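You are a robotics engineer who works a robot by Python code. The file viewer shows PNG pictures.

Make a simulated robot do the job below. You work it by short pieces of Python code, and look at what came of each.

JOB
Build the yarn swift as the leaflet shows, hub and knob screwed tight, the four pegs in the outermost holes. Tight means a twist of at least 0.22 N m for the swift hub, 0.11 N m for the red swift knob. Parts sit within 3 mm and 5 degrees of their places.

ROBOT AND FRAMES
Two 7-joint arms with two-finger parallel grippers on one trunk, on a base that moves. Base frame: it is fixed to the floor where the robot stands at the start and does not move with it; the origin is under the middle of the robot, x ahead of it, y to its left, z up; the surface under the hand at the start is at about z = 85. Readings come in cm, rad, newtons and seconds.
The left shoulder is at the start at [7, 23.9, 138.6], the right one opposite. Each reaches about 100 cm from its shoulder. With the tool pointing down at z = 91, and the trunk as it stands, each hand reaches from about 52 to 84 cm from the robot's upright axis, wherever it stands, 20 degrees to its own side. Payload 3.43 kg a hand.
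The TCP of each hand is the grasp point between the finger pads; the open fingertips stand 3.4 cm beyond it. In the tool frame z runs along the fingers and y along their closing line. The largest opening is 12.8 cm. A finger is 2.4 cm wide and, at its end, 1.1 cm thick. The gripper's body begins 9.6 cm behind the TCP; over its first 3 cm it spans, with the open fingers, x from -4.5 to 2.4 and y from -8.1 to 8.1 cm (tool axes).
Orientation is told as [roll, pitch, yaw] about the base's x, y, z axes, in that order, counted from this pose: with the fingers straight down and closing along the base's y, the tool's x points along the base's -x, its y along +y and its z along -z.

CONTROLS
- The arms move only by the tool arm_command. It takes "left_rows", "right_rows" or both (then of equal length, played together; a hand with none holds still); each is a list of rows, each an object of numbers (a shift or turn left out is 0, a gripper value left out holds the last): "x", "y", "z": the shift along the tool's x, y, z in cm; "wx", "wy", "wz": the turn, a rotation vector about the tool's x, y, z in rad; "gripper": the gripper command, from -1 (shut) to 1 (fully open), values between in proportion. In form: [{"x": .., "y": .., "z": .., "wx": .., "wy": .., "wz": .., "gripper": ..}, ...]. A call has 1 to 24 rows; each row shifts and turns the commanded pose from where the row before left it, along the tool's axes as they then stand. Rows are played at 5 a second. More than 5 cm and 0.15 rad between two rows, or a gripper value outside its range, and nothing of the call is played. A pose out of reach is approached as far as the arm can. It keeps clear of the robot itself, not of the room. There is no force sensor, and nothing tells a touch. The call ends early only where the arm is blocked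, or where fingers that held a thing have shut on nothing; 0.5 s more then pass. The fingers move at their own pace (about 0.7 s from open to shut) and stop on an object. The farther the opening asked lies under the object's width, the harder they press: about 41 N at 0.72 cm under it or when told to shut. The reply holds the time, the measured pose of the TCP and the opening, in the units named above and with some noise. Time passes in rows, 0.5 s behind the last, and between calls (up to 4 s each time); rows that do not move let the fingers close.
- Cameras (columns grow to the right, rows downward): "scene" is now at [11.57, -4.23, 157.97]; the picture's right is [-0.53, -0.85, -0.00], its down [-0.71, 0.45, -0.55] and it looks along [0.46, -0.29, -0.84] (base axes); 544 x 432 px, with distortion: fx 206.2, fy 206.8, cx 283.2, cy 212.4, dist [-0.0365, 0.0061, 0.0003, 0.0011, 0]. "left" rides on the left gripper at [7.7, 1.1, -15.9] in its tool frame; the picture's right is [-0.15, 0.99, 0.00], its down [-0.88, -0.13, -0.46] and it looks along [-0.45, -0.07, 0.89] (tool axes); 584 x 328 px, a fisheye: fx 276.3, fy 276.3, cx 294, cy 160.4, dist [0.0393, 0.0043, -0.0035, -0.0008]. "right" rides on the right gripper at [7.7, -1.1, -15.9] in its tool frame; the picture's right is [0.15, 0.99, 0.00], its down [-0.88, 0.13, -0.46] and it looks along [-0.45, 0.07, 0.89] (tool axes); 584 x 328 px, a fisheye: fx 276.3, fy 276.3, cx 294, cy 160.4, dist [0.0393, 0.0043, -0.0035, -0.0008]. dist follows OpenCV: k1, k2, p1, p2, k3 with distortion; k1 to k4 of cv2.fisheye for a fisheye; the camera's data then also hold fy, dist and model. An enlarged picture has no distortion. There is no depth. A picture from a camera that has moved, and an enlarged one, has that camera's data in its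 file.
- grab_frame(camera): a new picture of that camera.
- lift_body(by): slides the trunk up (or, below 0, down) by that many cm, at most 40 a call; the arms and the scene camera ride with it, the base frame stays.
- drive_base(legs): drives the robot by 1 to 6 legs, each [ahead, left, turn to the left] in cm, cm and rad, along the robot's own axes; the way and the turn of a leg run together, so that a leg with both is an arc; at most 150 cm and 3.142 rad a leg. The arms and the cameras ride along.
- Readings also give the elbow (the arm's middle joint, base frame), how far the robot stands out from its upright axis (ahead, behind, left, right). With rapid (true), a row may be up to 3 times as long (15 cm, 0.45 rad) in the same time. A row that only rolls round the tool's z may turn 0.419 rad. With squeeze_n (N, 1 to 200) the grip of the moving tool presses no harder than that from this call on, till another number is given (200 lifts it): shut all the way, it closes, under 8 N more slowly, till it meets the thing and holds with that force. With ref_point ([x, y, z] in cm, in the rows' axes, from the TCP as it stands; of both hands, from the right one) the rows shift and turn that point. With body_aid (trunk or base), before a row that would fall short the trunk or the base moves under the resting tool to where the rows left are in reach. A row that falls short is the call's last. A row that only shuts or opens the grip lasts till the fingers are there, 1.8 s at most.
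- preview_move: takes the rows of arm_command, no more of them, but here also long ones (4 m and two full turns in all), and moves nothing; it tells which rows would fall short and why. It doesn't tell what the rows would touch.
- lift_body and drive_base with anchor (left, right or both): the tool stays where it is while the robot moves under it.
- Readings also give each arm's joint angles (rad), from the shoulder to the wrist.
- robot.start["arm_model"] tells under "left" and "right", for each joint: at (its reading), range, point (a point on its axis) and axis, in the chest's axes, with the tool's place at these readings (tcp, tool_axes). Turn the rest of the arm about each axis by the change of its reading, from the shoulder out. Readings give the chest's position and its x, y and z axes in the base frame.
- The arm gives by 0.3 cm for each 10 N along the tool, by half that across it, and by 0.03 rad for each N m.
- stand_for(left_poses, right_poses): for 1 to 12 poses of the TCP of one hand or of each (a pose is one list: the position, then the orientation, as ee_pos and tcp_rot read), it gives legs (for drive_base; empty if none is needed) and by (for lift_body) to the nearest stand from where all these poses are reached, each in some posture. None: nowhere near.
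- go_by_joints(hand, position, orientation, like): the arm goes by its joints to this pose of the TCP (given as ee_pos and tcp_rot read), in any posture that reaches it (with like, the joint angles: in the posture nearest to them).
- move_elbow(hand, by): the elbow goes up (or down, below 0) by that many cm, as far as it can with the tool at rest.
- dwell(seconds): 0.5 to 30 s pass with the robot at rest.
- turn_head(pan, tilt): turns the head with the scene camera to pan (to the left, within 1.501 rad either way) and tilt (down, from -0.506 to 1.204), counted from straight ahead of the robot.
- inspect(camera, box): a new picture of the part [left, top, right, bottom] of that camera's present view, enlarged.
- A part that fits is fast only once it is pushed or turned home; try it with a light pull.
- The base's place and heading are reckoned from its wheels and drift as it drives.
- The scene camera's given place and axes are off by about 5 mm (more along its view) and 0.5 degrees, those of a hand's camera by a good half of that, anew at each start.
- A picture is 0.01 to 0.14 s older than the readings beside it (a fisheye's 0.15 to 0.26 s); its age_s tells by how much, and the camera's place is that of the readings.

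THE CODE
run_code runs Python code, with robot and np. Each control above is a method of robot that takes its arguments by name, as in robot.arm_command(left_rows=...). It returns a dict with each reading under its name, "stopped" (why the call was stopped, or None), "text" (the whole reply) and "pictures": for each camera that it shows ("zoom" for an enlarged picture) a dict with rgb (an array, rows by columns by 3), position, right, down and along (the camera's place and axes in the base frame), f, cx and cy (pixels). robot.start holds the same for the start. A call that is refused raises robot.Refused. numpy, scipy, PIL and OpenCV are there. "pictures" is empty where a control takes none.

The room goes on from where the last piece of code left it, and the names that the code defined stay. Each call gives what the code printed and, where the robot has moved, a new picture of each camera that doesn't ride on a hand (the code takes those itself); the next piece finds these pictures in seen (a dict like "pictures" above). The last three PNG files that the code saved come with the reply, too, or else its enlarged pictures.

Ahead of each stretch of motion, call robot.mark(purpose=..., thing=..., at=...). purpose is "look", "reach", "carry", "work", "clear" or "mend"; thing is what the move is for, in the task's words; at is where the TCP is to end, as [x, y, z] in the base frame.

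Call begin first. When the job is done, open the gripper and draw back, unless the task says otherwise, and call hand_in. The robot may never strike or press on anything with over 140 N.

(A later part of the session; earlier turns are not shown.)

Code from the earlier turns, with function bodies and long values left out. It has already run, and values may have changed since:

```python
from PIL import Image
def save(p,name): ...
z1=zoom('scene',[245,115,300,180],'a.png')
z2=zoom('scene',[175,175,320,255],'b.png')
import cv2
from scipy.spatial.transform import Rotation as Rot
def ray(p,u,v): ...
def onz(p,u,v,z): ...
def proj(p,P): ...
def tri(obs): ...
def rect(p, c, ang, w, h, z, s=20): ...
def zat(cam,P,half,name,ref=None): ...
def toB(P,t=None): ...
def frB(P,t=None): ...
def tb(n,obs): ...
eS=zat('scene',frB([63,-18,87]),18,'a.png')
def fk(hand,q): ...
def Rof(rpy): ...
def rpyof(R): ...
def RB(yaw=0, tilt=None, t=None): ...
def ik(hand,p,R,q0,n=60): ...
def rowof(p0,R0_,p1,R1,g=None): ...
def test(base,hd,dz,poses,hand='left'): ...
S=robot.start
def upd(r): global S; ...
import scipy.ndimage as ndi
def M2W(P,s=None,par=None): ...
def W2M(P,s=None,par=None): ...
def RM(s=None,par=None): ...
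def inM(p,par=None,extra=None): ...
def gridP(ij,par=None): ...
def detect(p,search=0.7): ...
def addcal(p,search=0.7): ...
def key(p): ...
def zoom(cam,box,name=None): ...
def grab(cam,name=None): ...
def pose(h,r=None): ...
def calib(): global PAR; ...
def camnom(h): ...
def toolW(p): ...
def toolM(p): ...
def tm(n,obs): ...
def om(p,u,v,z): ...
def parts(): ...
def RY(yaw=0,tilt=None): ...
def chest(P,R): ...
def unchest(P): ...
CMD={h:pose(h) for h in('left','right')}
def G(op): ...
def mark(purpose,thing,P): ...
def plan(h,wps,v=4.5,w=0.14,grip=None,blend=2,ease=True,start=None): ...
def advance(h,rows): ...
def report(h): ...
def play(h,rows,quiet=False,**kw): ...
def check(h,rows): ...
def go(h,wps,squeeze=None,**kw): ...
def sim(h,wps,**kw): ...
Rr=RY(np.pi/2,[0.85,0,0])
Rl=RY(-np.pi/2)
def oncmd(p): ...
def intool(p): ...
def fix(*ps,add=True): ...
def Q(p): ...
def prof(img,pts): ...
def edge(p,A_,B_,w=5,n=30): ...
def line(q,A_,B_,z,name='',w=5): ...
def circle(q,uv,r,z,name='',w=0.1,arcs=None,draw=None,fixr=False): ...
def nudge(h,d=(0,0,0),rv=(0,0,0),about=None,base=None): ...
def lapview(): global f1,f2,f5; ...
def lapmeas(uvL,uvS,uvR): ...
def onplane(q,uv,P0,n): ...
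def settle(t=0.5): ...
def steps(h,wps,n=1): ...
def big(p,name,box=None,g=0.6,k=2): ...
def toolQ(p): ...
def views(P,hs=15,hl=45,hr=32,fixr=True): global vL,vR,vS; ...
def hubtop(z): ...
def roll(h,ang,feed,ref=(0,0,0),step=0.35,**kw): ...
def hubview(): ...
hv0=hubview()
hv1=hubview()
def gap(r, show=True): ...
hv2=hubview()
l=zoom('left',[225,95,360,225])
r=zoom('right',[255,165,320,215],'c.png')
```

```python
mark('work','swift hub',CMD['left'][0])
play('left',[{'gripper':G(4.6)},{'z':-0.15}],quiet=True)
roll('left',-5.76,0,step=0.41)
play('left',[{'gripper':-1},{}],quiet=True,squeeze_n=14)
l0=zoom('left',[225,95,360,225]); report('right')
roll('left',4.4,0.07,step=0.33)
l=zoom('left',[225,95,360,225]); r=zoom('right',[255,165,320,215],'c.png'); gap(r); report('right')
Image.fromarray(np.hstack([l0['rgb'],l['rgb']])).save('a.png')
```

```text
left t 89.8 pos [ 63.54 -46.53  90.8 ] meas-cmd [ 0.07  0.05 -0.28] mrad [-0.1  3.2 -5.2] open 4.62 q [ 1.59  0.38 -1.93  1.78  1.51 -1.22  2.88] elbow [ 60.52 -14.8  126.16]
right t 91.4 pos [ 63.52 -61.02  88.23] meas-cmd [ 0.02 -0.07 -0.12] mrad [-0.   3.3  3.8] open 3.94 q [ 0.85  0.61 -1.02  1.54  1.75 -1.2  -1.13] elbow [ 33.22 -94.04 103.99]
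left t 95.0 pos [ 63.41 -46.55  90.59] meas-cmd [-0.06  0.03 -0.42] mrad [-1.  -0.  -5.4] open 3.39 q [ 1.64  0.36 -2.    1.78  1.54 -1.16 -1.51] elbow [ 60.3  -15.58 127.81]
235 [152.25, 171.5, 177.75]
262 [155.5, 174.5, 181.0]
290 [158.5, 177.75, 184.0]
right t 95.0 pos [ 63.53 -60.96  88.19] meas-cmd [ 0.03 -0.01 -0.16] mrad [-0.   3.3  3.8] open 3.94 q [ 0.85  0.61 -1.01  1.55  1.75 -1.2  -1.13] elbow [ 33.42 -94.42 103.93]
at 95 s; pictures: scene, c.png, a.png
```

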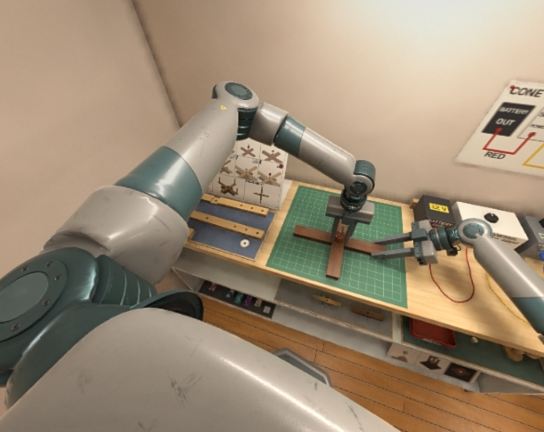

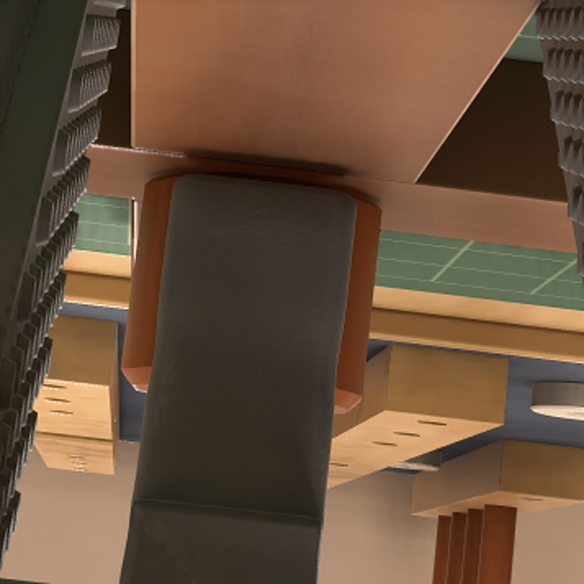

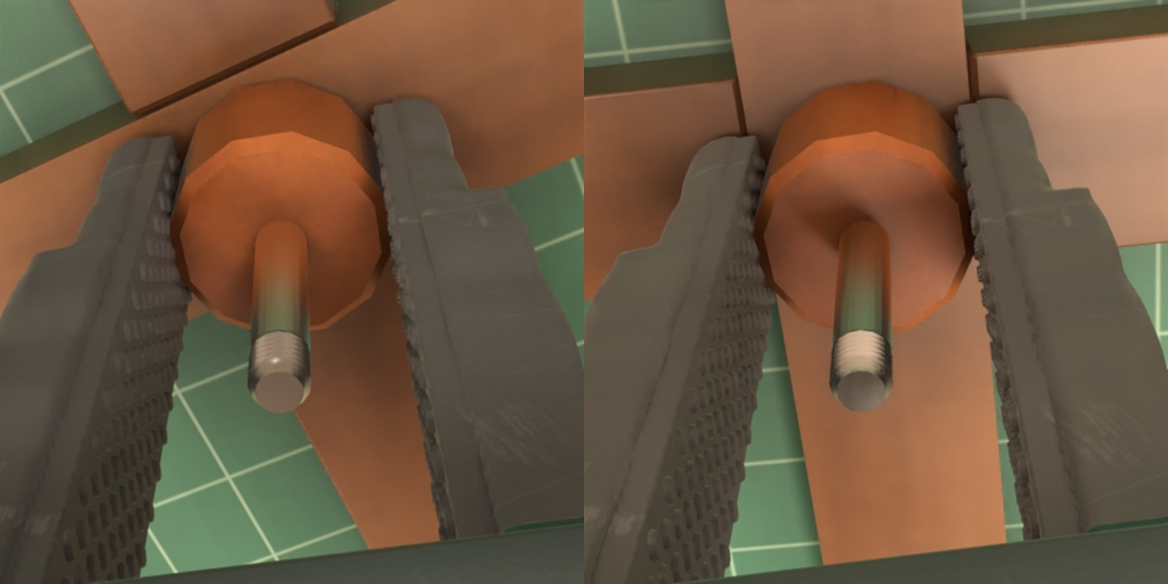

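```python
CMD['left']=(CMD['left'][0]+[0,0,-0.33],CMD['left'][1])
def yawlag():
    l=zoom('left',[225,95,360,225]); fix(zoom('left',[370,20,560,200]),zoom('left',[40,40,230,230]),zoom('left',[210,0,380,130]),add=False)
    t,R=toolQ(l); print('L tool',t,1000*Rot.from_matrix(R@CMD['left'][1].T).as_rotvec())
    r=zoom('right',[255,165,320,215],'c.png'); fix(zoom('right',[70,40,260,220]),zoom('right',[330,60,520,240]),add=False)
    t,R=toolQ(r); print('R tool',t,1000*Rot.from_matrix(R@CMD['right'][1].T).as_rotvec())
    return l,r
l0,_=yawlag()
mark('work','swift hub',CMD['left'][0])
roll('left',1.36,0.02,step=0.15)
settle(); report('left'); report('right')
l,r=yawlag(); gap(r)
Image.fromarray(np.hstack([l0['rgb'],l['rgb']])).save('a.png')
```

```text
fix left [26, 27, 9] [-0.04 -0.1  -0.07] [  0.76   5.63 -10.66]
L tool [ 63.51 -46.45  90.82] [-2.03  1.44  7.53]
fix right [66, 24] [-0.18 -0.02 -0.1 ] [-0.17  0.58 -0.49]
R tool [ 63.55 -60.92  88.23] [1.52 3.72 4.88]
left t 97.9 pos [ 63.43 -46.52  90.71] meas-cmd [-0.04  0.06  0.05] mrad [-4.1  4.1  1.6] open 3.39 q [ 1.65  0.36 -2.01  1.78  1.56 -1.15 -2.87] elbow [ 60.34 -15.13 128.29]
left t 98.4 pos [ 63.43 -46.52  90.71] meas-cmd [-0.04  0.06  0.05] mrad [-4.4  1.  -1.4] open 3.39 q [ 1.65  0.36 -2.    1.78  1.56 -1.15 -2.87] elbow [ 60.34 -15.13 128.29]
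right t 98.4 pos [ 63.52 -61.    88.23] meas-cmd [ 0.02 -0.05 -0.12] mrad [0.  3.3 1.8] open 3.94 q [ 0.86  0.61 -1.01  1.55  1.75 -1.21 -1.11] elbow [ 33.03 -94.73 103.46]
fix left [20, 51, 6] [ 0.09  0.01 -0.09] [-0.2   0.11 -1.39]
L tool [ 63.48 -46.48  90.81] [-2.32  2.18 -0.08]
fix right [66, 25] [-0.16 -0.03 -0.1 ] [-0.25  0.29 -0.62]
R tool [ 63.54 -60.95  88.25] [0.73 4.02 2.81]
235 [159.5, 165.75, 176.25, 368.5, 386.75, 403.25, 411.5, 418.75]
262 [163.25, 168.0, 178.0, 370.75, 387.25, 393.75]
290 [166.25, 172.0, 182.5, 374.25, 390.5, 399.5]
at 98 s; pictures: scene, c.png, a.png
```

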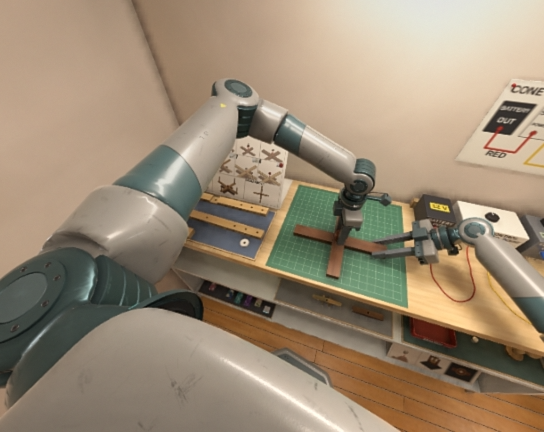

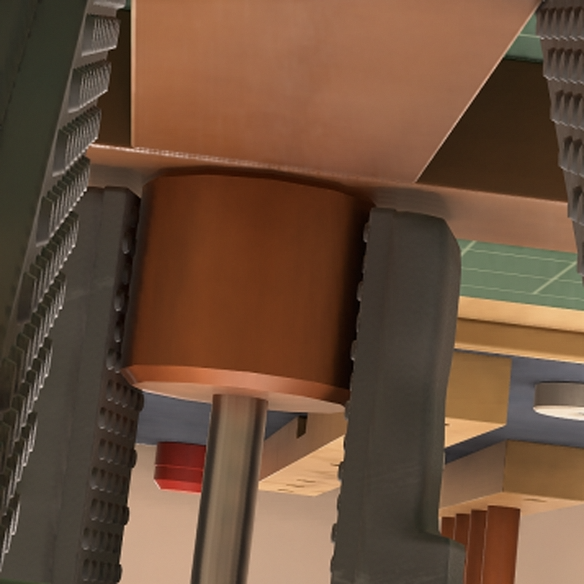

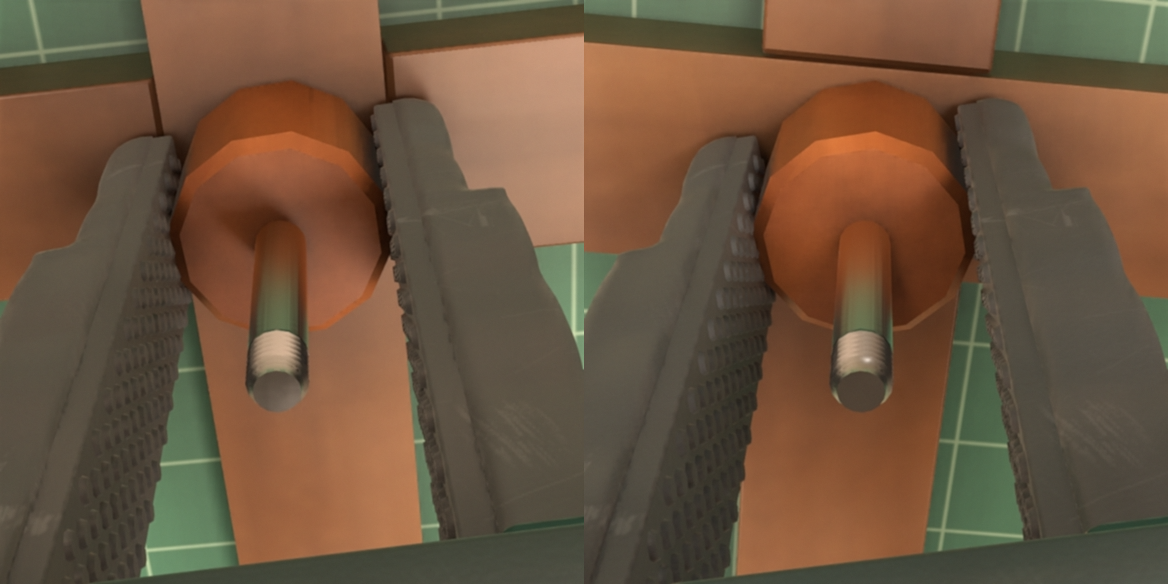

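```python
def polyang(l,z,r0=1.5,r1=1.85,n=12,c=None):
    """phase of the polygon's outline in the tool frame (deg)"""
    q=intool(l); th=np.radians(np.r_[np.arange(-60,60,1.),np.arange(120,240,1.)]); rr=np.linspace(r0,r1,50)
    img=cv2.GaussianBlur(l['rgb'].astype(np.float32),(0,0),0.8); g=np.sqrt(sum(cv2.Sobel(img[...,k],cv2.CV_32F,1,0)**2+cv2.Sobel(img[...,k],cv2.CV_32F,0,1)**2 for k in range(3)))
    def score(x):
        cx,cy,R_,ph=x; r=R_*np.cos(np.pi/n)/np.cos((th-ph)%(2*np.pi/n)-np.pi/n)
        uv=proj(q,np.c_[cx+r*np.cos(th),cy+r*np.sin(th),np.full(len(th),z)]); return -np.sqrt(ndi.map_coordinates(g,[uv[:,1],uv[:,0]],order=1)).mean()
    from scipy.optimize import differential_evolution
    s=differential_evolution(score,[(-.3,.3),(-.15,.15),(r0,r1),(0,2*np.pi/n)],seed=0,tol=1e-4,popsize=25); return s.x[:3],round(float(np.degrees(s.x[3])),1)
print(polyang(l,1.1,1.72,1.86))
mark('work','swift hub',CMD['left'][0])
play('left',[{'gripper':G(4.6)}],quiet=True)
roll('left',-4.712,0,step=0.41)
play('left',[{'gripper':-1},{}],quiet=True,squeeze_n=14)
l0=zoom('left',[225,95,360,225]); ph0=polyang(l0,1.1,1.72,1.86); print(ph0)
tot=0
while tot<4.5:
    roll('left',0.92,0.0,step=0.16); tot+=0.92
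    l=zoom('left',[225,95,360,225]); ph=polyang(l,1.1,1.72,1.86); print(tot,ph)
    lag=Rot.from_matrix(pose('left')[1]@CMD['left'][1].T).as_rotvec()[2]
    if abs(ph[1]-ph0[1])>2.5 or lag>0.008 or S['left_opening']>3.47 or S['stopped']: break
settle(); report('left'); report('right')
l,r=yawlag(); gap(r); print(polyang(l,1.1,1.72,1.86))
Image.fromarray(np.hstack([l0['rgb'],l['rgb']])).save('a.png')
```

```text
(array([-0.06, -0.02,  1.81]), 14.1)
left t 102.4 pos [ 63.41 -46.58  90.67] meas-cmd [-0.06 -0.    0.01] mrad [ 1.9  0.5 -3.2] open 4.63 q [ 1.64  0.36 -1.98  1.78  1.55 -1.18  1.84] elbow [ 60.42 -15.73 127.6 ]
(array([-0.12, -0.02,  1.81]), 14.1)
left t 105.9 pos [ 63.4  -46.57  90.67] meas-cmd [-0.06  0.01  0.01] mrad [-2.2  0.5 -0.2] open 3.38 q [ 1.66  0.36 -2.    1.79  1.56 -1.16  0.92] elbow [ 60.4  -15.47 128.07]
0.92 (array([-0.12, -0.02,  1.81]), 14.2)
left t 107.8 pos [ 63.49 -46.55  90.71] meas-cmd [0.03 0.03 0.05] mrad [-2.   2.  -0.2] open 3.38 q [ 1.66  0.36 -2.    1.79  1.57 -1.16  0.  ] elbow [ 60.17 -15.49 127.87]
1.84 (array([-0.12, -0.02,  1.81]), 14.1)
left t 109.7 pos [ 63.43 -46.53  90.73] meas-cmd [-0.03  0.05  0.07] mrad [-3.  -1.  -4.2] open 3.38 q [ 1.66  0.36 -2.    1.79  1.56 -1.16 -0.92] elbow [ 60.26 -15.48 127.76]
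2.7600000000000002 (array([-0.12, -0.02,  1.81]), 14.1)
left t 111.7 pos [ 63.47 -46.57  90.7 ] meas-cmd [0.   0.01 0.04] mrad [-3.2 -0.1  2.6] open 3.41 q [ 1.66  0.37 -1.99  1.79  1.56 -1.17 -1.84] elbow [ 60.   -15.42 127.43]
3.68 (array([-0.11, -0.03,  1.81]), 13.4)
left t 113.6 pos [ 63.49 -46.55  90.73] meas-cmd [0.03 0.02 0.07] mrad [3.2 0.1 2.6] open 3.49 q [ 1.66  0.36 -2.    1.78  1.56 -1.17 -2.76] elbow [ 60.17 -15.38 127.86]
4.6000000000000005 (array([ 0.01, -0.02,  1.8 ]), 27.9)
left t 114.1 pos [ 63.48 -46.55  90.73] meas-cmd [0.02 0.03 0.07] mrad [3.2 0.1 2.6] open 3.49 q [ 1.66  0.36 -2.    1.78  1.56 -1.17 -2.76] elbow [ 60.17 -15.38 127.86]
right t 114.1 pos [ 63.47 -61.11  88.46] meas-cmd [-0.03 -0.16  0.11] mrad [-1.  -1.3 -5.5] open 3.94 q [ 0.86  0.62 -1.01  1.57  1.74 -1.2  -1.1 ] elbow [ 33.03 -94.72 102.96]
fix left [21, 53, 8] [ 0.06 -0.07 -0.08] [ 0.83 -0.82 -1.17]
L tool [ 63.52 -46.55  90.78] [6.91 1.08 2.78]
fix right [53, 25] [ 0.   -0.11  0.08] [ 0.92 -0.11  0.66]
R tool [ 63.48 -61.04  88.28] [ 0.34 -0.61 -4.84]
235 [161.0, 166.25, 171.5, 364.0, 379.25, 396.0, 398.75]
262 [168.75, 174.5, 366.5, 382.5]
290 [167.25, 172.5, 177.5, 369.5, 395.25, 398.75]
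(array([-0.01, -0.03,  1.8 ]), 27.3)
at 114 s; pictures: scene, c.png, a.png
```

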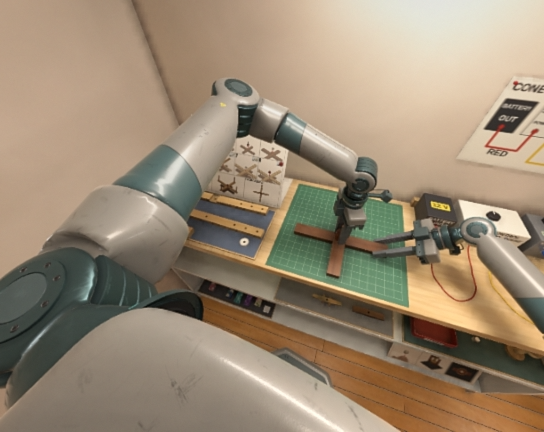

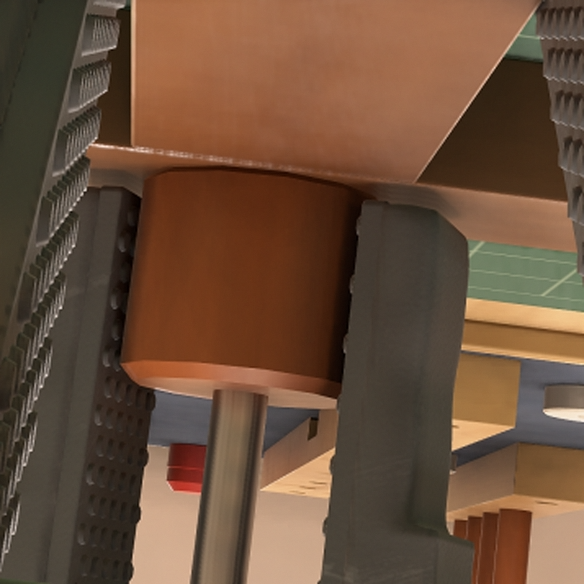

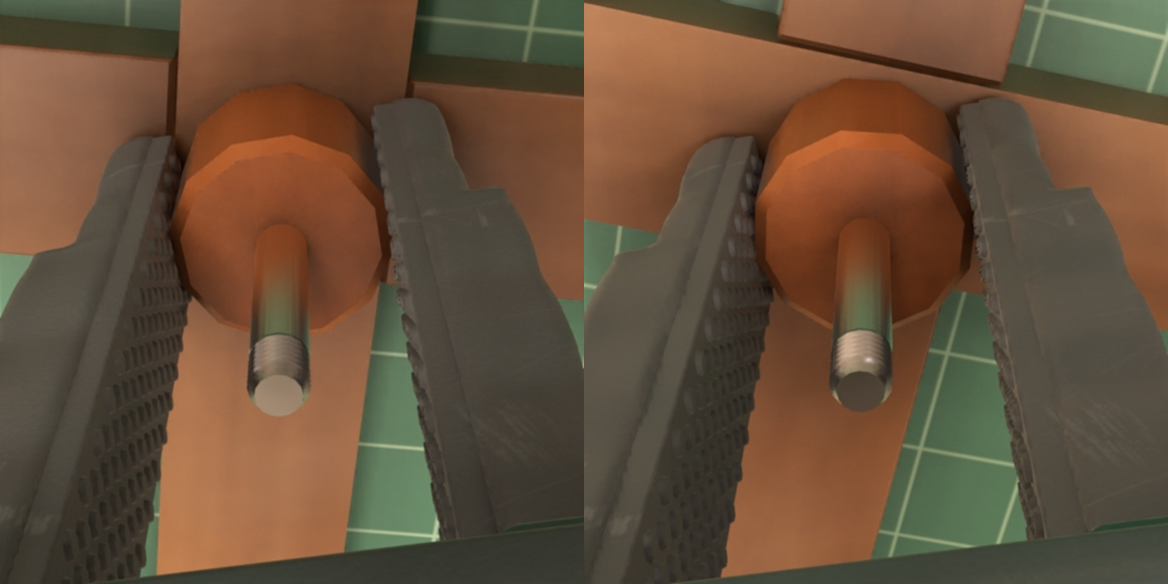

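```python
mark('work','swift hub',CMD['left'][0])
play('left',[{'gripper':G(4.6)}],quiet=True)
roll('left',-1.347,0,step=0.41)
play('left',[{'gripper':-1},{}],quiet=True,squeeze_n=25)
l0,r0=yawlag(); ph0=polyang(l0,1.0,1.72,1.86); print(ph0); gap(r0)
tot=0
while tot<1.2:
    roll('left',0.3,0.0,step=0.08); tot+=0.3
    l,r=yawlag(); ph=polyang(l,1.0,1.72,1.86); print(tot,ph)
    lag=Rot.from_matrix(toolQ(l)[1]@CMD['left'][1].T).as_rotvec()[2]
    if abs(ph[1]-ph0[1])>5 or lag>0.016 or S['stopped']: break
gap(r)
Image.fromarray(np.hstack([l0['rgb'],l['rgb']])).save('a.png')
```

```text
left t 116.4 pos [ 63.37 -46.59  90.7 ] meas-cmd [-0.09 -0.02  0.04] mrad [ 1.   0.1 -0.4] open 4.57 q [ 1.66  0.36 -2.    1.79  1.57 -1.17 -1.41] elbow [ 60.31 -15.51 127.81]
fix left [26, 27, 9] [-0.12 -0.03 -0.08] [ 0.73 -0.95 -1.57]
L tool [ 63.54 -46.51  90.79] [ 2.55  3.64 -0.55]
fix right [60, 25] [ 0.01 -0.01 -0.06] [-0.26  2.01  1.81]
R tool [ 63.49 -60.97  88.27] [ 0.9   0.01 -2.46]
(array([ 0.03, -0.02,  1.79]), 14.4)
235 [152.0, 166.5, 172.75]
262 [154.75, 175.5]
290 [157.25, 172.5, 178.5]
left t 118.8 pos [ 63.36 -46.57  90.72] meas-cmd [-0.1   0.    0.06] mrad [-3.8  1.6 14.6] open 3.46 q [ 1.67  0.36 -2.    1.79  1.57 -1.16 -1.7 ] elbow [ 60.44 -15.31 127.98]
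fix left [24, 30, 8] [-0.   -0.03 -0.04] [  1.07   5.07 -11.73]
L tool [ 63.54 -46.47  90.8 ] [-2.25  2.2  26.66]
fix right [57, 25] [ 0.02 -0.1   0.01] [ 0.46 -0.06  1.04]
R tool [ 63.48 -60.96  88.26] [  1.14  -0.14 -12.37]
0.3 (array([ 0.15, -0.02,  1.79]), 5.1)
235 [151.0, 166.0, 172.75]
262 [154.0, 176.0]
290 [158.25, 172.0, 179.5]
at 119 s; pictures: scene, c.png, a.png
```

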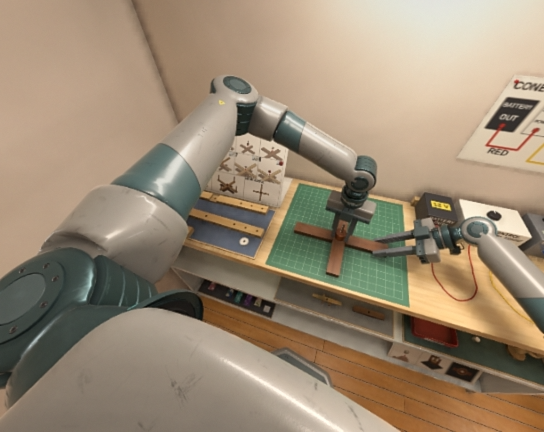

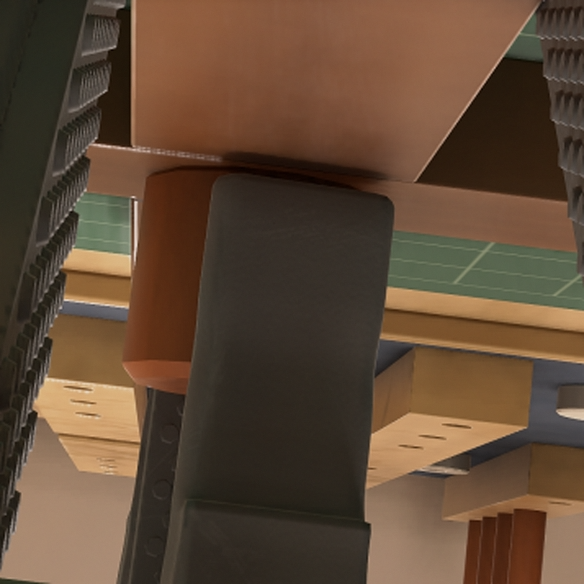

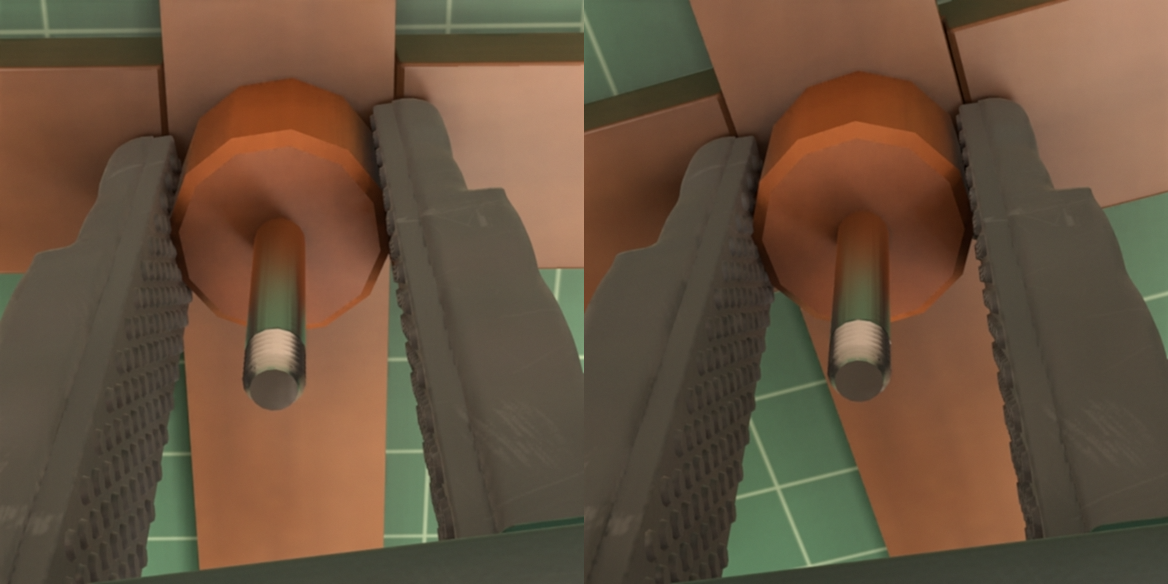

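```python
def play2(lr,rr,**kw):
    n=max(len(lr),len(rr)); lr=lr+[{}]*(n-len(lr)); rr=rr+[{}]*(n-len(rr))
    t=robot.preview_move(left_rows=lr,right_rows=rr)['text']
    if t!='every row is in reach': raise RuntimeError(t)
    r=upd(robot.arm_command(left_rows=lr,right_rows=rr,**kw)); advance('left',lr); advance('right',rr); report('left'); report('right')
    if r['stopped']: raise RuntimeError(r['text'])
p=CMD['left'][0]; pr=CMD['right'][0]
mark('clear','swift hub',p+[0,0,9])
play2([{'gripper':G(5.0)}],[{'gripper':G(7)}])
W1=np.array([52.2,-15.5,89.25])
mark('reach','first washer',W1)
lr,_=plan('left',[(p+[0,0,9.5],None)],v=3.5,ease=False)
st_=(p+[0,0,9.5],CMD['left'][1])
print(rpyof(CMD['left'][1]))
lr,_=plan('left',[(p+[0,0,10],None),([58,-32,100.5],RY(-2.2)),(W1+[0,0,6],RY(-1.1)),(W1+[0,0,3],RY(-1.0))],v=3.5,w=0.148)
rr,_=plan('right',[(pr+[0,-4,4.5],Rr),([57,-76,96.5],Rr)],v=2.5,grip=1.0)
print(len(lr),len(rr),check('left',lr))
```

```text
left t 119.4 pos [ 63.34 -46.56  90.73] meas-cmd [-0.13  0.01  0.07] mrad [-2.8  1.5 -4.4] open 4.95 q [ 1.67  0.36 -2.    1.79  1.57 -1.16 -1.72] elbow [ 60.44 -15.31 127.98]
right t 119.4 pos [ 63.45 -61.07  88.39] meas-cmd [-0.05 -0.12  0.04] mrad [-1.   0.7 -4.2] open 7.05 q [ 0.87  0.62 -1.01  1.57  1.75 -1.21 -1.1 ] elbow [ 33.42 -94.78 103.05]
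[0.   0.   2.98]
20 9 every row is in reach
at 119 s; pictures: scene
```

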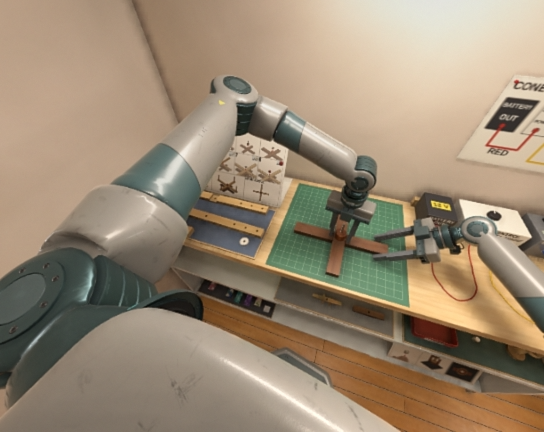

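```python
Rw=RY(-0.4)
lr,_=plan('left',[(p+[0,0,10],RY(-2.85)),([58,-32,100.5],RY(-1.7)),(W1+[0,0,6.5],RY(-0.55)),(W1+[0,0,3],Rw)],v=3.3,w=0.148,grip=G(4.6))
play2(lr,rr); settle()
def look(P,half=50,name='a.png',cam='left'):
    g=grab(cam); u,v=proj(inM(g),P)[0]; H_,W_=g['rgb'].shape[:2]; hv=half if cam!='scene' else half*0.79
    u=min(max(u,half),W_-half); v=min(max(v,hv),H_-hv)
    return zoom(cam,[u-half,v-hv,u+half,v+hv],name)
def fixL(add=False): fix(zoom('left',[370,20,560,200]),zoom('left',[40,40,230,230]),zoom('left',[210,0,380,130]),add=add)
def fixS(add=False): fix(zoom('scene',[280,185,410,305]),add=add)
def fixR(add=False): fix(zoom('right',[90,20,270,190]),zoom('right',[240,20,420,190]),add=add)
fixL(True); fixS(True); fixR(True)
wl=look([52.2,-15.5,86.45]); q=Q(wl)
cw,_=circle(q,proj(q,[52.2,-15.5,86.45])[0],0.48,86.45,'washer hole',w=0.2); circle(q,proj(q,cw)[0],1.47,86.45,'outer',w=0.1)
t,R=toolQ(wl); print(t,cw-t)
aS=look([63.5,-46.5,91],16,'b.png','scene'); aR=look([63.5,-46.5,91],32,'c.png','right')
```

```text
left t 124.2 pos [ 52.1  -15.49  92.39] meas-cmd [-0.1   0.01  0.14] mrad [-0.3 -3.2 -4.2] open 4.56 q [ 1.76  1.2  -2.15  2.37  1.31 -1.24  0.97] elbow [ 42.32  14.83 127.86]
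right t 124.2 pos [ 56.94 -75.97  96.48] meas-cmd [-0.06  0.03 -0.02] mrad [ 1.   1.3 -1.5] open 12.81 q [ 0.85  0.94 -0.88  1.68  1.97 -1.36 -1.22] elbow [  24.56 -103.8   109.65]
fix left [12] [ 0.   -0.    0.01] [-0.01 -0.13 -0.29]
fix scene [174] [0.01 0.01 0.02] [-0.13  0.03 -0.22]
fix right [70, 43] [-0.04 -0.07  0.05] [ 0.72 -0.1  -0.07]
washer hole [ 52.232 -15.479  86.45 ] dia 0.881 med res 0.000 px [295.1 301.7]
outer [ 52.229 -15.478  86.45 ] dia 2.993 med res 0.003 px [295.  301.6]
[ 52.11 -15.39  92.53] [ 0.12 -0.09 -6.08]
at 125 s; pictures: scene, a.png, b.png, c.png
```

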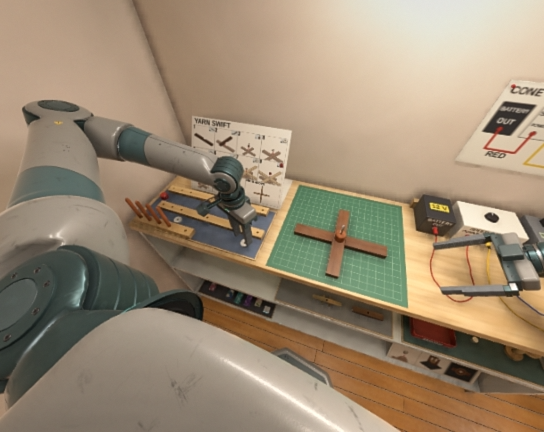

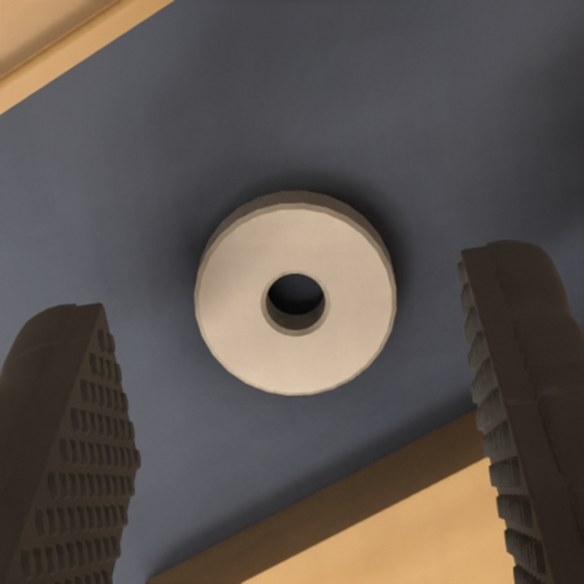

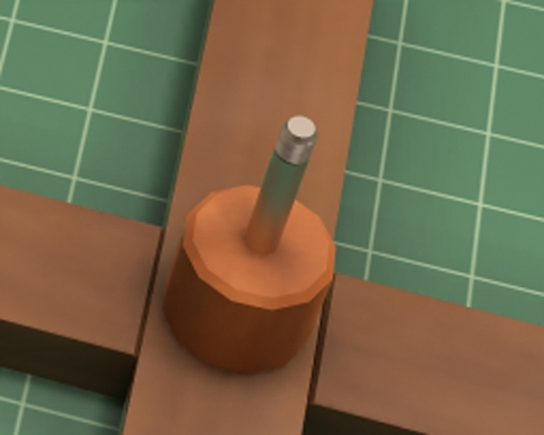

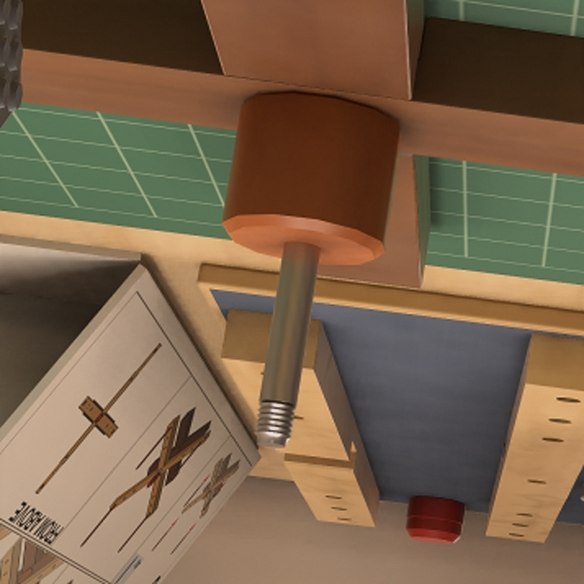

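```python
with np.printoptions(precision=3):
    _,uS=circle(Q(aS),(301,127),0.3,94.3,'tip S',w=0.06)
    AX=tm('axle tip',[(aS,*uS),(aR,271,447)]); AXR=tm('axle root',[(aS,261,242),(aR,300,247)])
w1=nudge('left',[0.12,-0.09,-3.2]); p=w1[0]
mark('reach','first washer',p)
rows,_=plan('left',[w1],v=1.2)
play('left',rows+[{},{'gripper':-1},{}],squeeze_n=14)
wl0=zoom('left',[240,85,340,175])
tgt=np.array([AX[0]+0.05,AX[1]-0.08,AX[2]+0.5+3.6-0.15]); Rw2=RY(-0.1)
mark('carry','first washer',[AX[0],AX[1],93.4])
go('left',[(p+[0,0,4],Rw),([56,-27,100.5],RY(-0.3)),(tgt+[-0.7,2,2.3],Rw2),(tgt+[0,0,1],Rw2),(tgt,Rw2)],v=3,blend=1.5)
settle()
fixL(True); fixS(); fixR()
vL=zoom('left',[240,85,340,175],'a.png'); vS=look(AX+[0,0,.5],14,'b.png','scene'); vR=look(AX,30,'c.png','right')
```

```text
tip S [ 63.61  -46.476  94.3  ] dia 0.599 med res 0.003 px [301.  126.3]
axle tip [ 63.606 -46.473  94.344] [0.02, 0.02]
axle root [ 63.64  -46.489  89.893] [0.05, 0.05]
left t 127.6 pos [ 52.36 -15.52  89.3 ] meas-cmd [0.04 0.07 0.25] mrad [ 1.3  0.5 -4.2] open 2.72 q [ 1.65  1.19 -2.13  2.33  1.24 -1.21  0.98] elbow [ 43.    14.57 126.23]
left t 131.2 pos [ 63.6  -46.55  98.54] meas-cmd [-0.06  0.01  0.25] mrad [ 0.2  2.  -6.2] open 2.72 q [ 1.72  0.4  -1.89  1.82  1.65 -1.29  1.46] elbow [ 59.7  -13.7  131.32]
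fix left [37, 42, 24] [ 0.07 -0.02 -0.11] [-0.25  0.61 -0.5 ]
fix scene [158] [0.01 0.01 0.02] [-0.03 -0.06 -0.24]
fix right [74, 48] [-0.11  0.07 -0.09] [0.17 0.54 0.89]
at 132 s; pictures: scene, a.png, b.png, c.png
```

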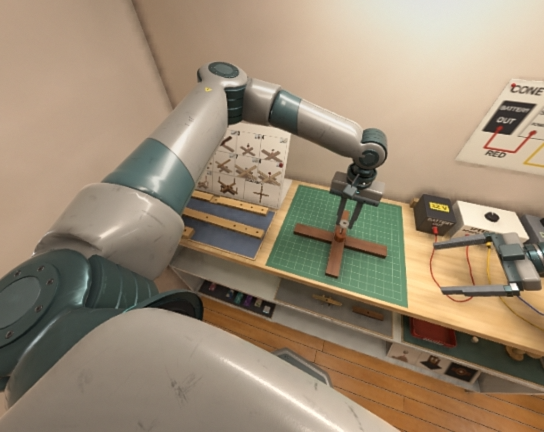

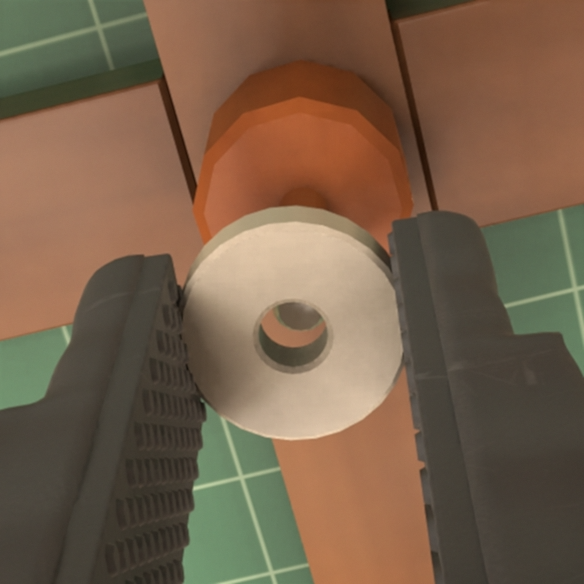

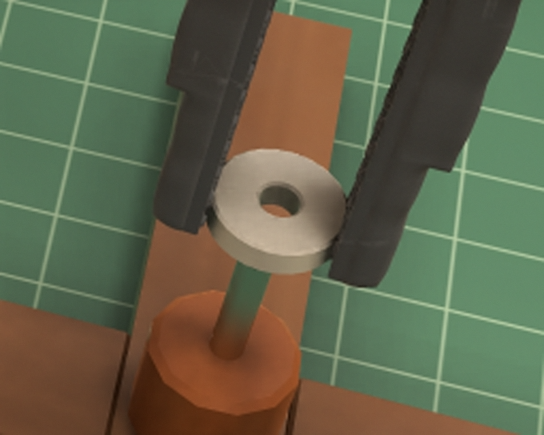

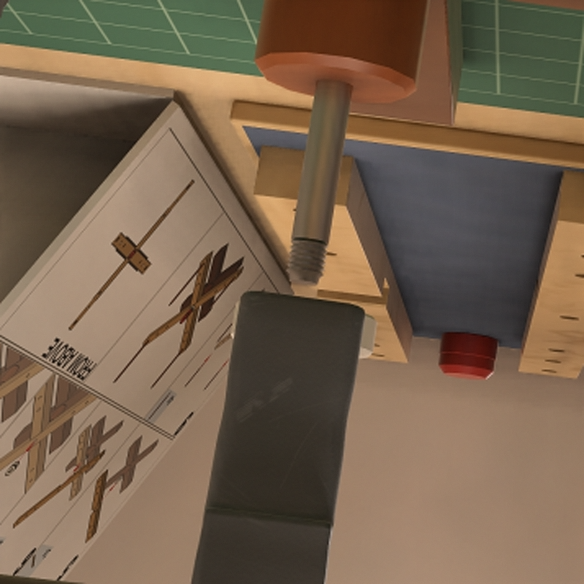

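```python
def holemeas(uL,uS,r,z,w=0.05):
    with np.printoptions(precision=3):
        _,u1=circle(Q(vL),uL,r,z,'L',w=w); _,u2=circle(Q(vS),uS,r,z,'S',w=w*1.5)
        X=tm('hole',[(vL,*u1),(vS,*u2)]); print('to axle',AX-X); return X
X=holemeas((293,335),(281,200),0.5,95.8)
with np.printoptions(precision=3):
    circle(Q(vL),(293,333),1.45,X[2],'outer L',w=0.04,arcs=[(-60,60),(120,240)])
    circle(Q(vL),proj(Q(vL),AX)[0],0.3,AX[2],'axle tip L',w=0.04,arcs=[(-60,60)],fixr=True)
    print([onplane(Q(vR),u,AX,np.array([0,1,0])) for u in((236,322),(375,337),(305,283))])
print(toolQ(vL)[0])
```

```text
L [ 63.462 -46.486  95.8  ] dia 0.979 med res 0.008 px [292.  338.4]
S [ 63.348 -46.498  95.8  ] dia 0.994 med res 0.013 px [280.  198.7]
hole [ 63.556 -46.519  95.559] [0.0, 0.0]
to axle [ 0.05   0.046 -1.215]
outer L [ 63.497 -46.49   95.559] dia 2.998 med res 0.002 px [292.7 333.9]
axle tip L [ 63.64  -46.439  94.344] dia 0.600 med res 0.003 px [300.1 309.1]
[array([ 64.9  , -46.473,  95.331]), array([ 61.947, -46.473,  95.293]), array([ 63.591, -46.473,  94.325])]
[ 63.5  -46.46  98.49]
at 132 s; pictures: none, as the robot has not moved
```

```python
def rebase(h='left',t=None):
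    CMD[h]=(pose(h)[0] if t is None else np.array(t),CMD[h][1])
rebase('left',toolQ(vL)[0])
w1=nudge('left',[0.11,0.05,-0.3]); w2=nudge('left',[0,0,-0.8],base=w1)
mark('carry','first washer',[AX[0],AX[1],93.55])
play('left',steps('left',[w1,w1,w2],[2,1,4]))
vL=zoom('left',[240,85,340,175],'a.png'); vS=look(AX,14,'b.png','scene')
```

```text
left t 133.5 pos [ 63.69 -46.43  97.36] meas-cmd [ 0.08 -0.01 -0.03] mrad [-1.9  1.2 -6.2] open 2.72 q [ 1.71  0.4  -1.89  1.82  1.63 -1.28  1.46] elbow [ 59.76 -13.66 130.53]
at 133 s; pictures: scene, a.png, b.png
```

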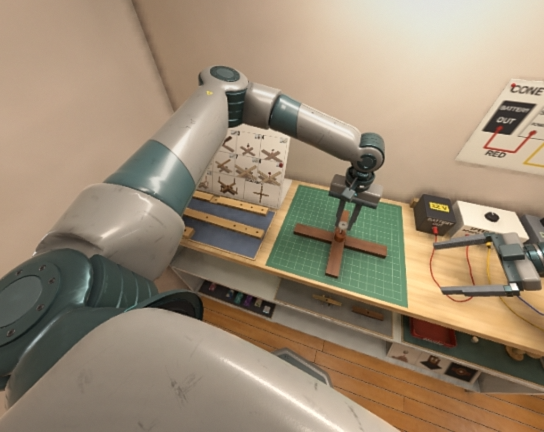

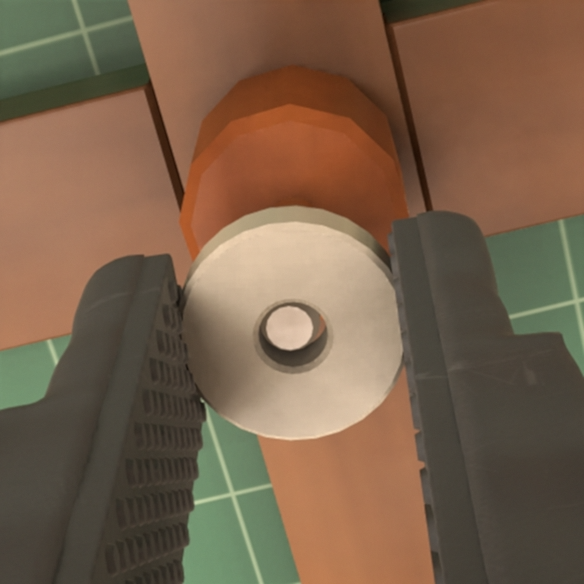

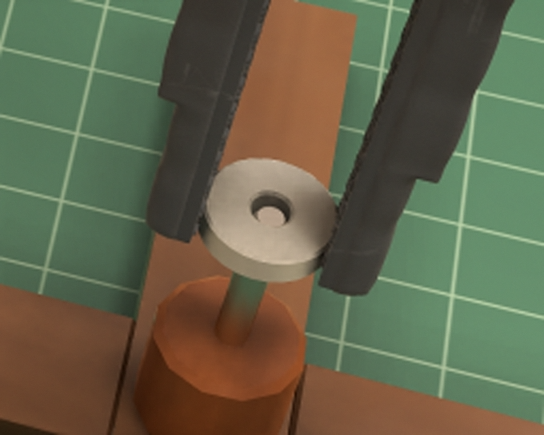

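```python
w1=nudge('left',[-0.02,-0.04,-3.85])
mark('carry','first washer',w1[0])
go('left',[w1],v=0.7)
mark('clear','first washer',w1[0]+[0,0,6])
play('left',[{'gripper':G(4.4)}],quiet=True)
vL=zoom('left',[240,85,340,175],'a.png'); vR=look(AX-[0,0,3],30,'c.png','right')
lf=zoom('scene',[235,120,310,215],'b.png')
```

```text
left t 135.2 pos [ 63.71 -46.65  93.39] meas-cmd [ 0.13 -0.2  -0.15] mrad [-1.8  2.2 -5.2] open 2.72 q [ 1.66  0.38 -1.93  1.79  1.57 -1.23  1.47] elbow [ 60.25 -14.89 128.55]
at 136 s; pictures: scene, a.png, c.png, b.png
```

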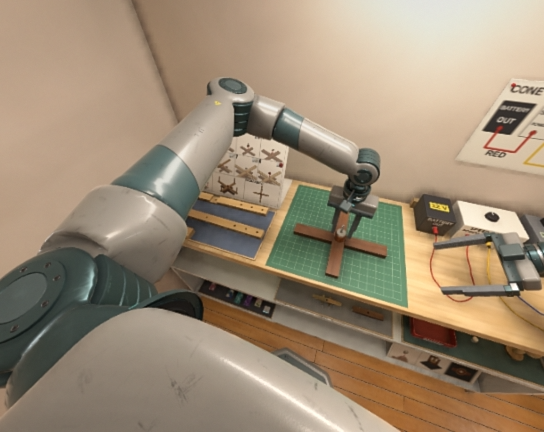

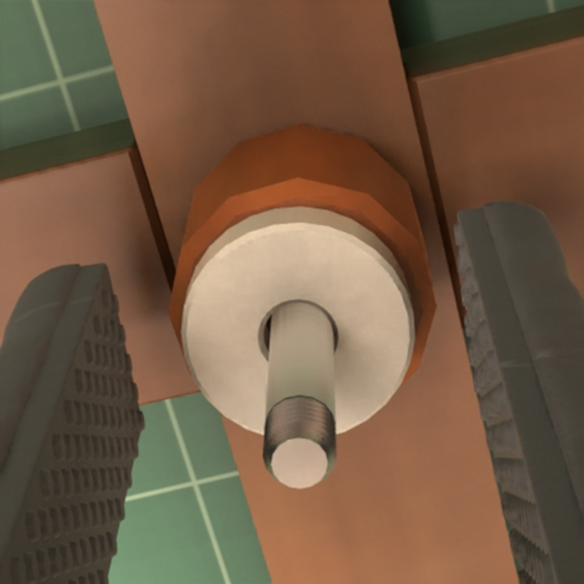

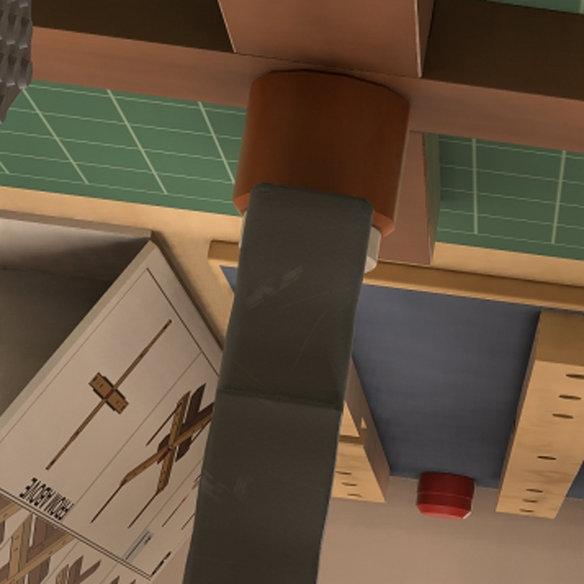

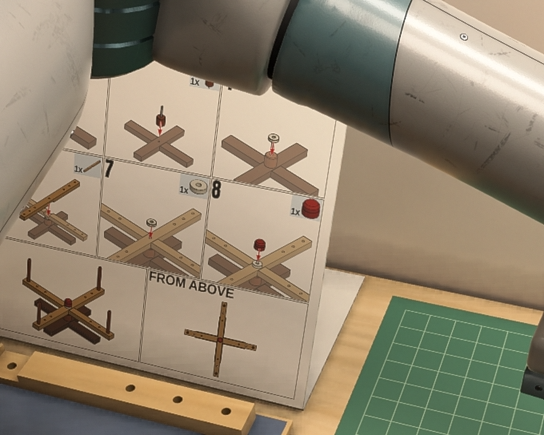

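```python
LP=np.array([tm('knob icon',[(z1,421,215),(lf,311,208)]),tm('knob8',[(z1,367,283),(lf,260,245)]),tm('washer4',[(z1,352,141),(lf,274,138)]),tm('washer7',[(z1,213,306),(lf,152,222)]),tm('center',[(z1,344,421),(lf,221,339),(z2,407,79)]),tm('corner',[(eS,316,21),(lf,303,409),(aR,141,264)])])
cf=np.polyfit(LP[:,2],LP[:,0],1); print(cf,np.polyval(cf,[86,90,99,99.5,102]))
```

```text
Traceback (most recent call last):
  File "code64", line 2, in <module>
    LP=np.array([tm('knob icon',[(z1,421,215),(lf,311,208)]),tm('knob8',[(z1,367,283),(lf,260,245)]),tm('washer4',[(z1,352,141),(lf,274,138)]),tm('washer7',[(z1,213,306),(lf,152,222)]),tm('center',[(z1,344,421),(lf,221,339),(z2,407,79)]),tm('corner',[(eS,316,21),(lf,303,409),(aR,141,264)])])
                 ~~^^^^^^^^^^^^^^^^^^^^^^^^^^^^^^^^^^^^^^^^^
  File "code19", line 14, in tm
    X,e=tri([(inM(p,extra=NOISE.get(key(p))),u,v) for p,u,v in obs]); print(n,X,e); return X
                                    ~~~^^^
  File "code16", line 54, in key
    def key(p): return (p['cam'],)+tuple(np.round(p['position'],2))
                        ~^^^^^^^
KeyError: 'cam'
at 136 s; pictures: none, as the robot has not moved
```

```python
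z1['cam']='scene'; z1['stand']=0
LP=np.array([tm('knob icon',[(z1,421,215),(lf,311,208)]),tm('knob8',[(z1,367,283),(lf,260,245)]),tm('washer4',[(z1,352,141),(lf,274,138)]),tm('washer7',[(z1,213,306),(lf,152,222)]),tm('center',[(z1,344,421),(lf,221,339),(z2,407,79)]),tm('corner',[(eS,316,21),(lf,303,409),(aR,141,264)])])
cf=np.polyfit(LP[:,2],LP[:,0],1); print(cf,np.polyval(cf,[86,90,99,99.5,102]))
```

```text
knob icon [ 80.09 -19.82 100.34] [0.04, 0.04]
knob8 [ 78.17 -15.85  97.07] [0.01, 0.01]
washer4 [ 82.64 -15.85 104.64] [0.0, 0.0]
washer7 [78.34 -5.72 97.04] [0.01, 0.01]
center [ 73.84 -13.31  89.27] [0.05, 0.01, 0.04]
corner [ 71.53 -21.64  85.23] [0.13, 0.06, 0.09]
[ 0.57 22.91] [71.96 74.24 79.38 79.66 81.09]
at 136 s; pictures: none, as the robot has not moved
```

```python
p=CMD['left'][0]; GA=np.array([67.35,1.45,89.35])
mark('reach','lower arm (notch up)',GA)
go('left',[(p+[0,0,6.5],None),([64.5,-32,100.5],RY(-0.6)),(GA+[-0.5,-3,6.5],Rl),(GA+[0,0,3],Rl)],v=4,grip=G(4.8))
settle()
vL=zoom('left',[190,0,400,200],'a.png'); vS=look([67.35,3,87],22,'b.png','scene')
fixS(); fixR(); aS=look([63.5,-46.5,91],16,None,'scene'); aR=look([63.5,-46.5,91],32,'c.png','right')
```

```text
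left t 140.1 pos [67.63  1.41 92.19] meas-cmd [ 0.28 -0.04 -0.16] mrad [-2.   5.  -0.4] open 4.79 q [ 1.72  1.3  -2.04  1.73  1.56 -1.25 -0.97] elbow [ 39.39  17.16 126.47]
fix scene [175] [-0.01  0.01  0.01] [-0.08  0.08 -0.27]
fix right [68, 36] [ 0.01 -0.09 -0.03] [ 1.32  0.5  -0.51]
at 141 s; pictures: scene, a.png, b.png, c.png
```

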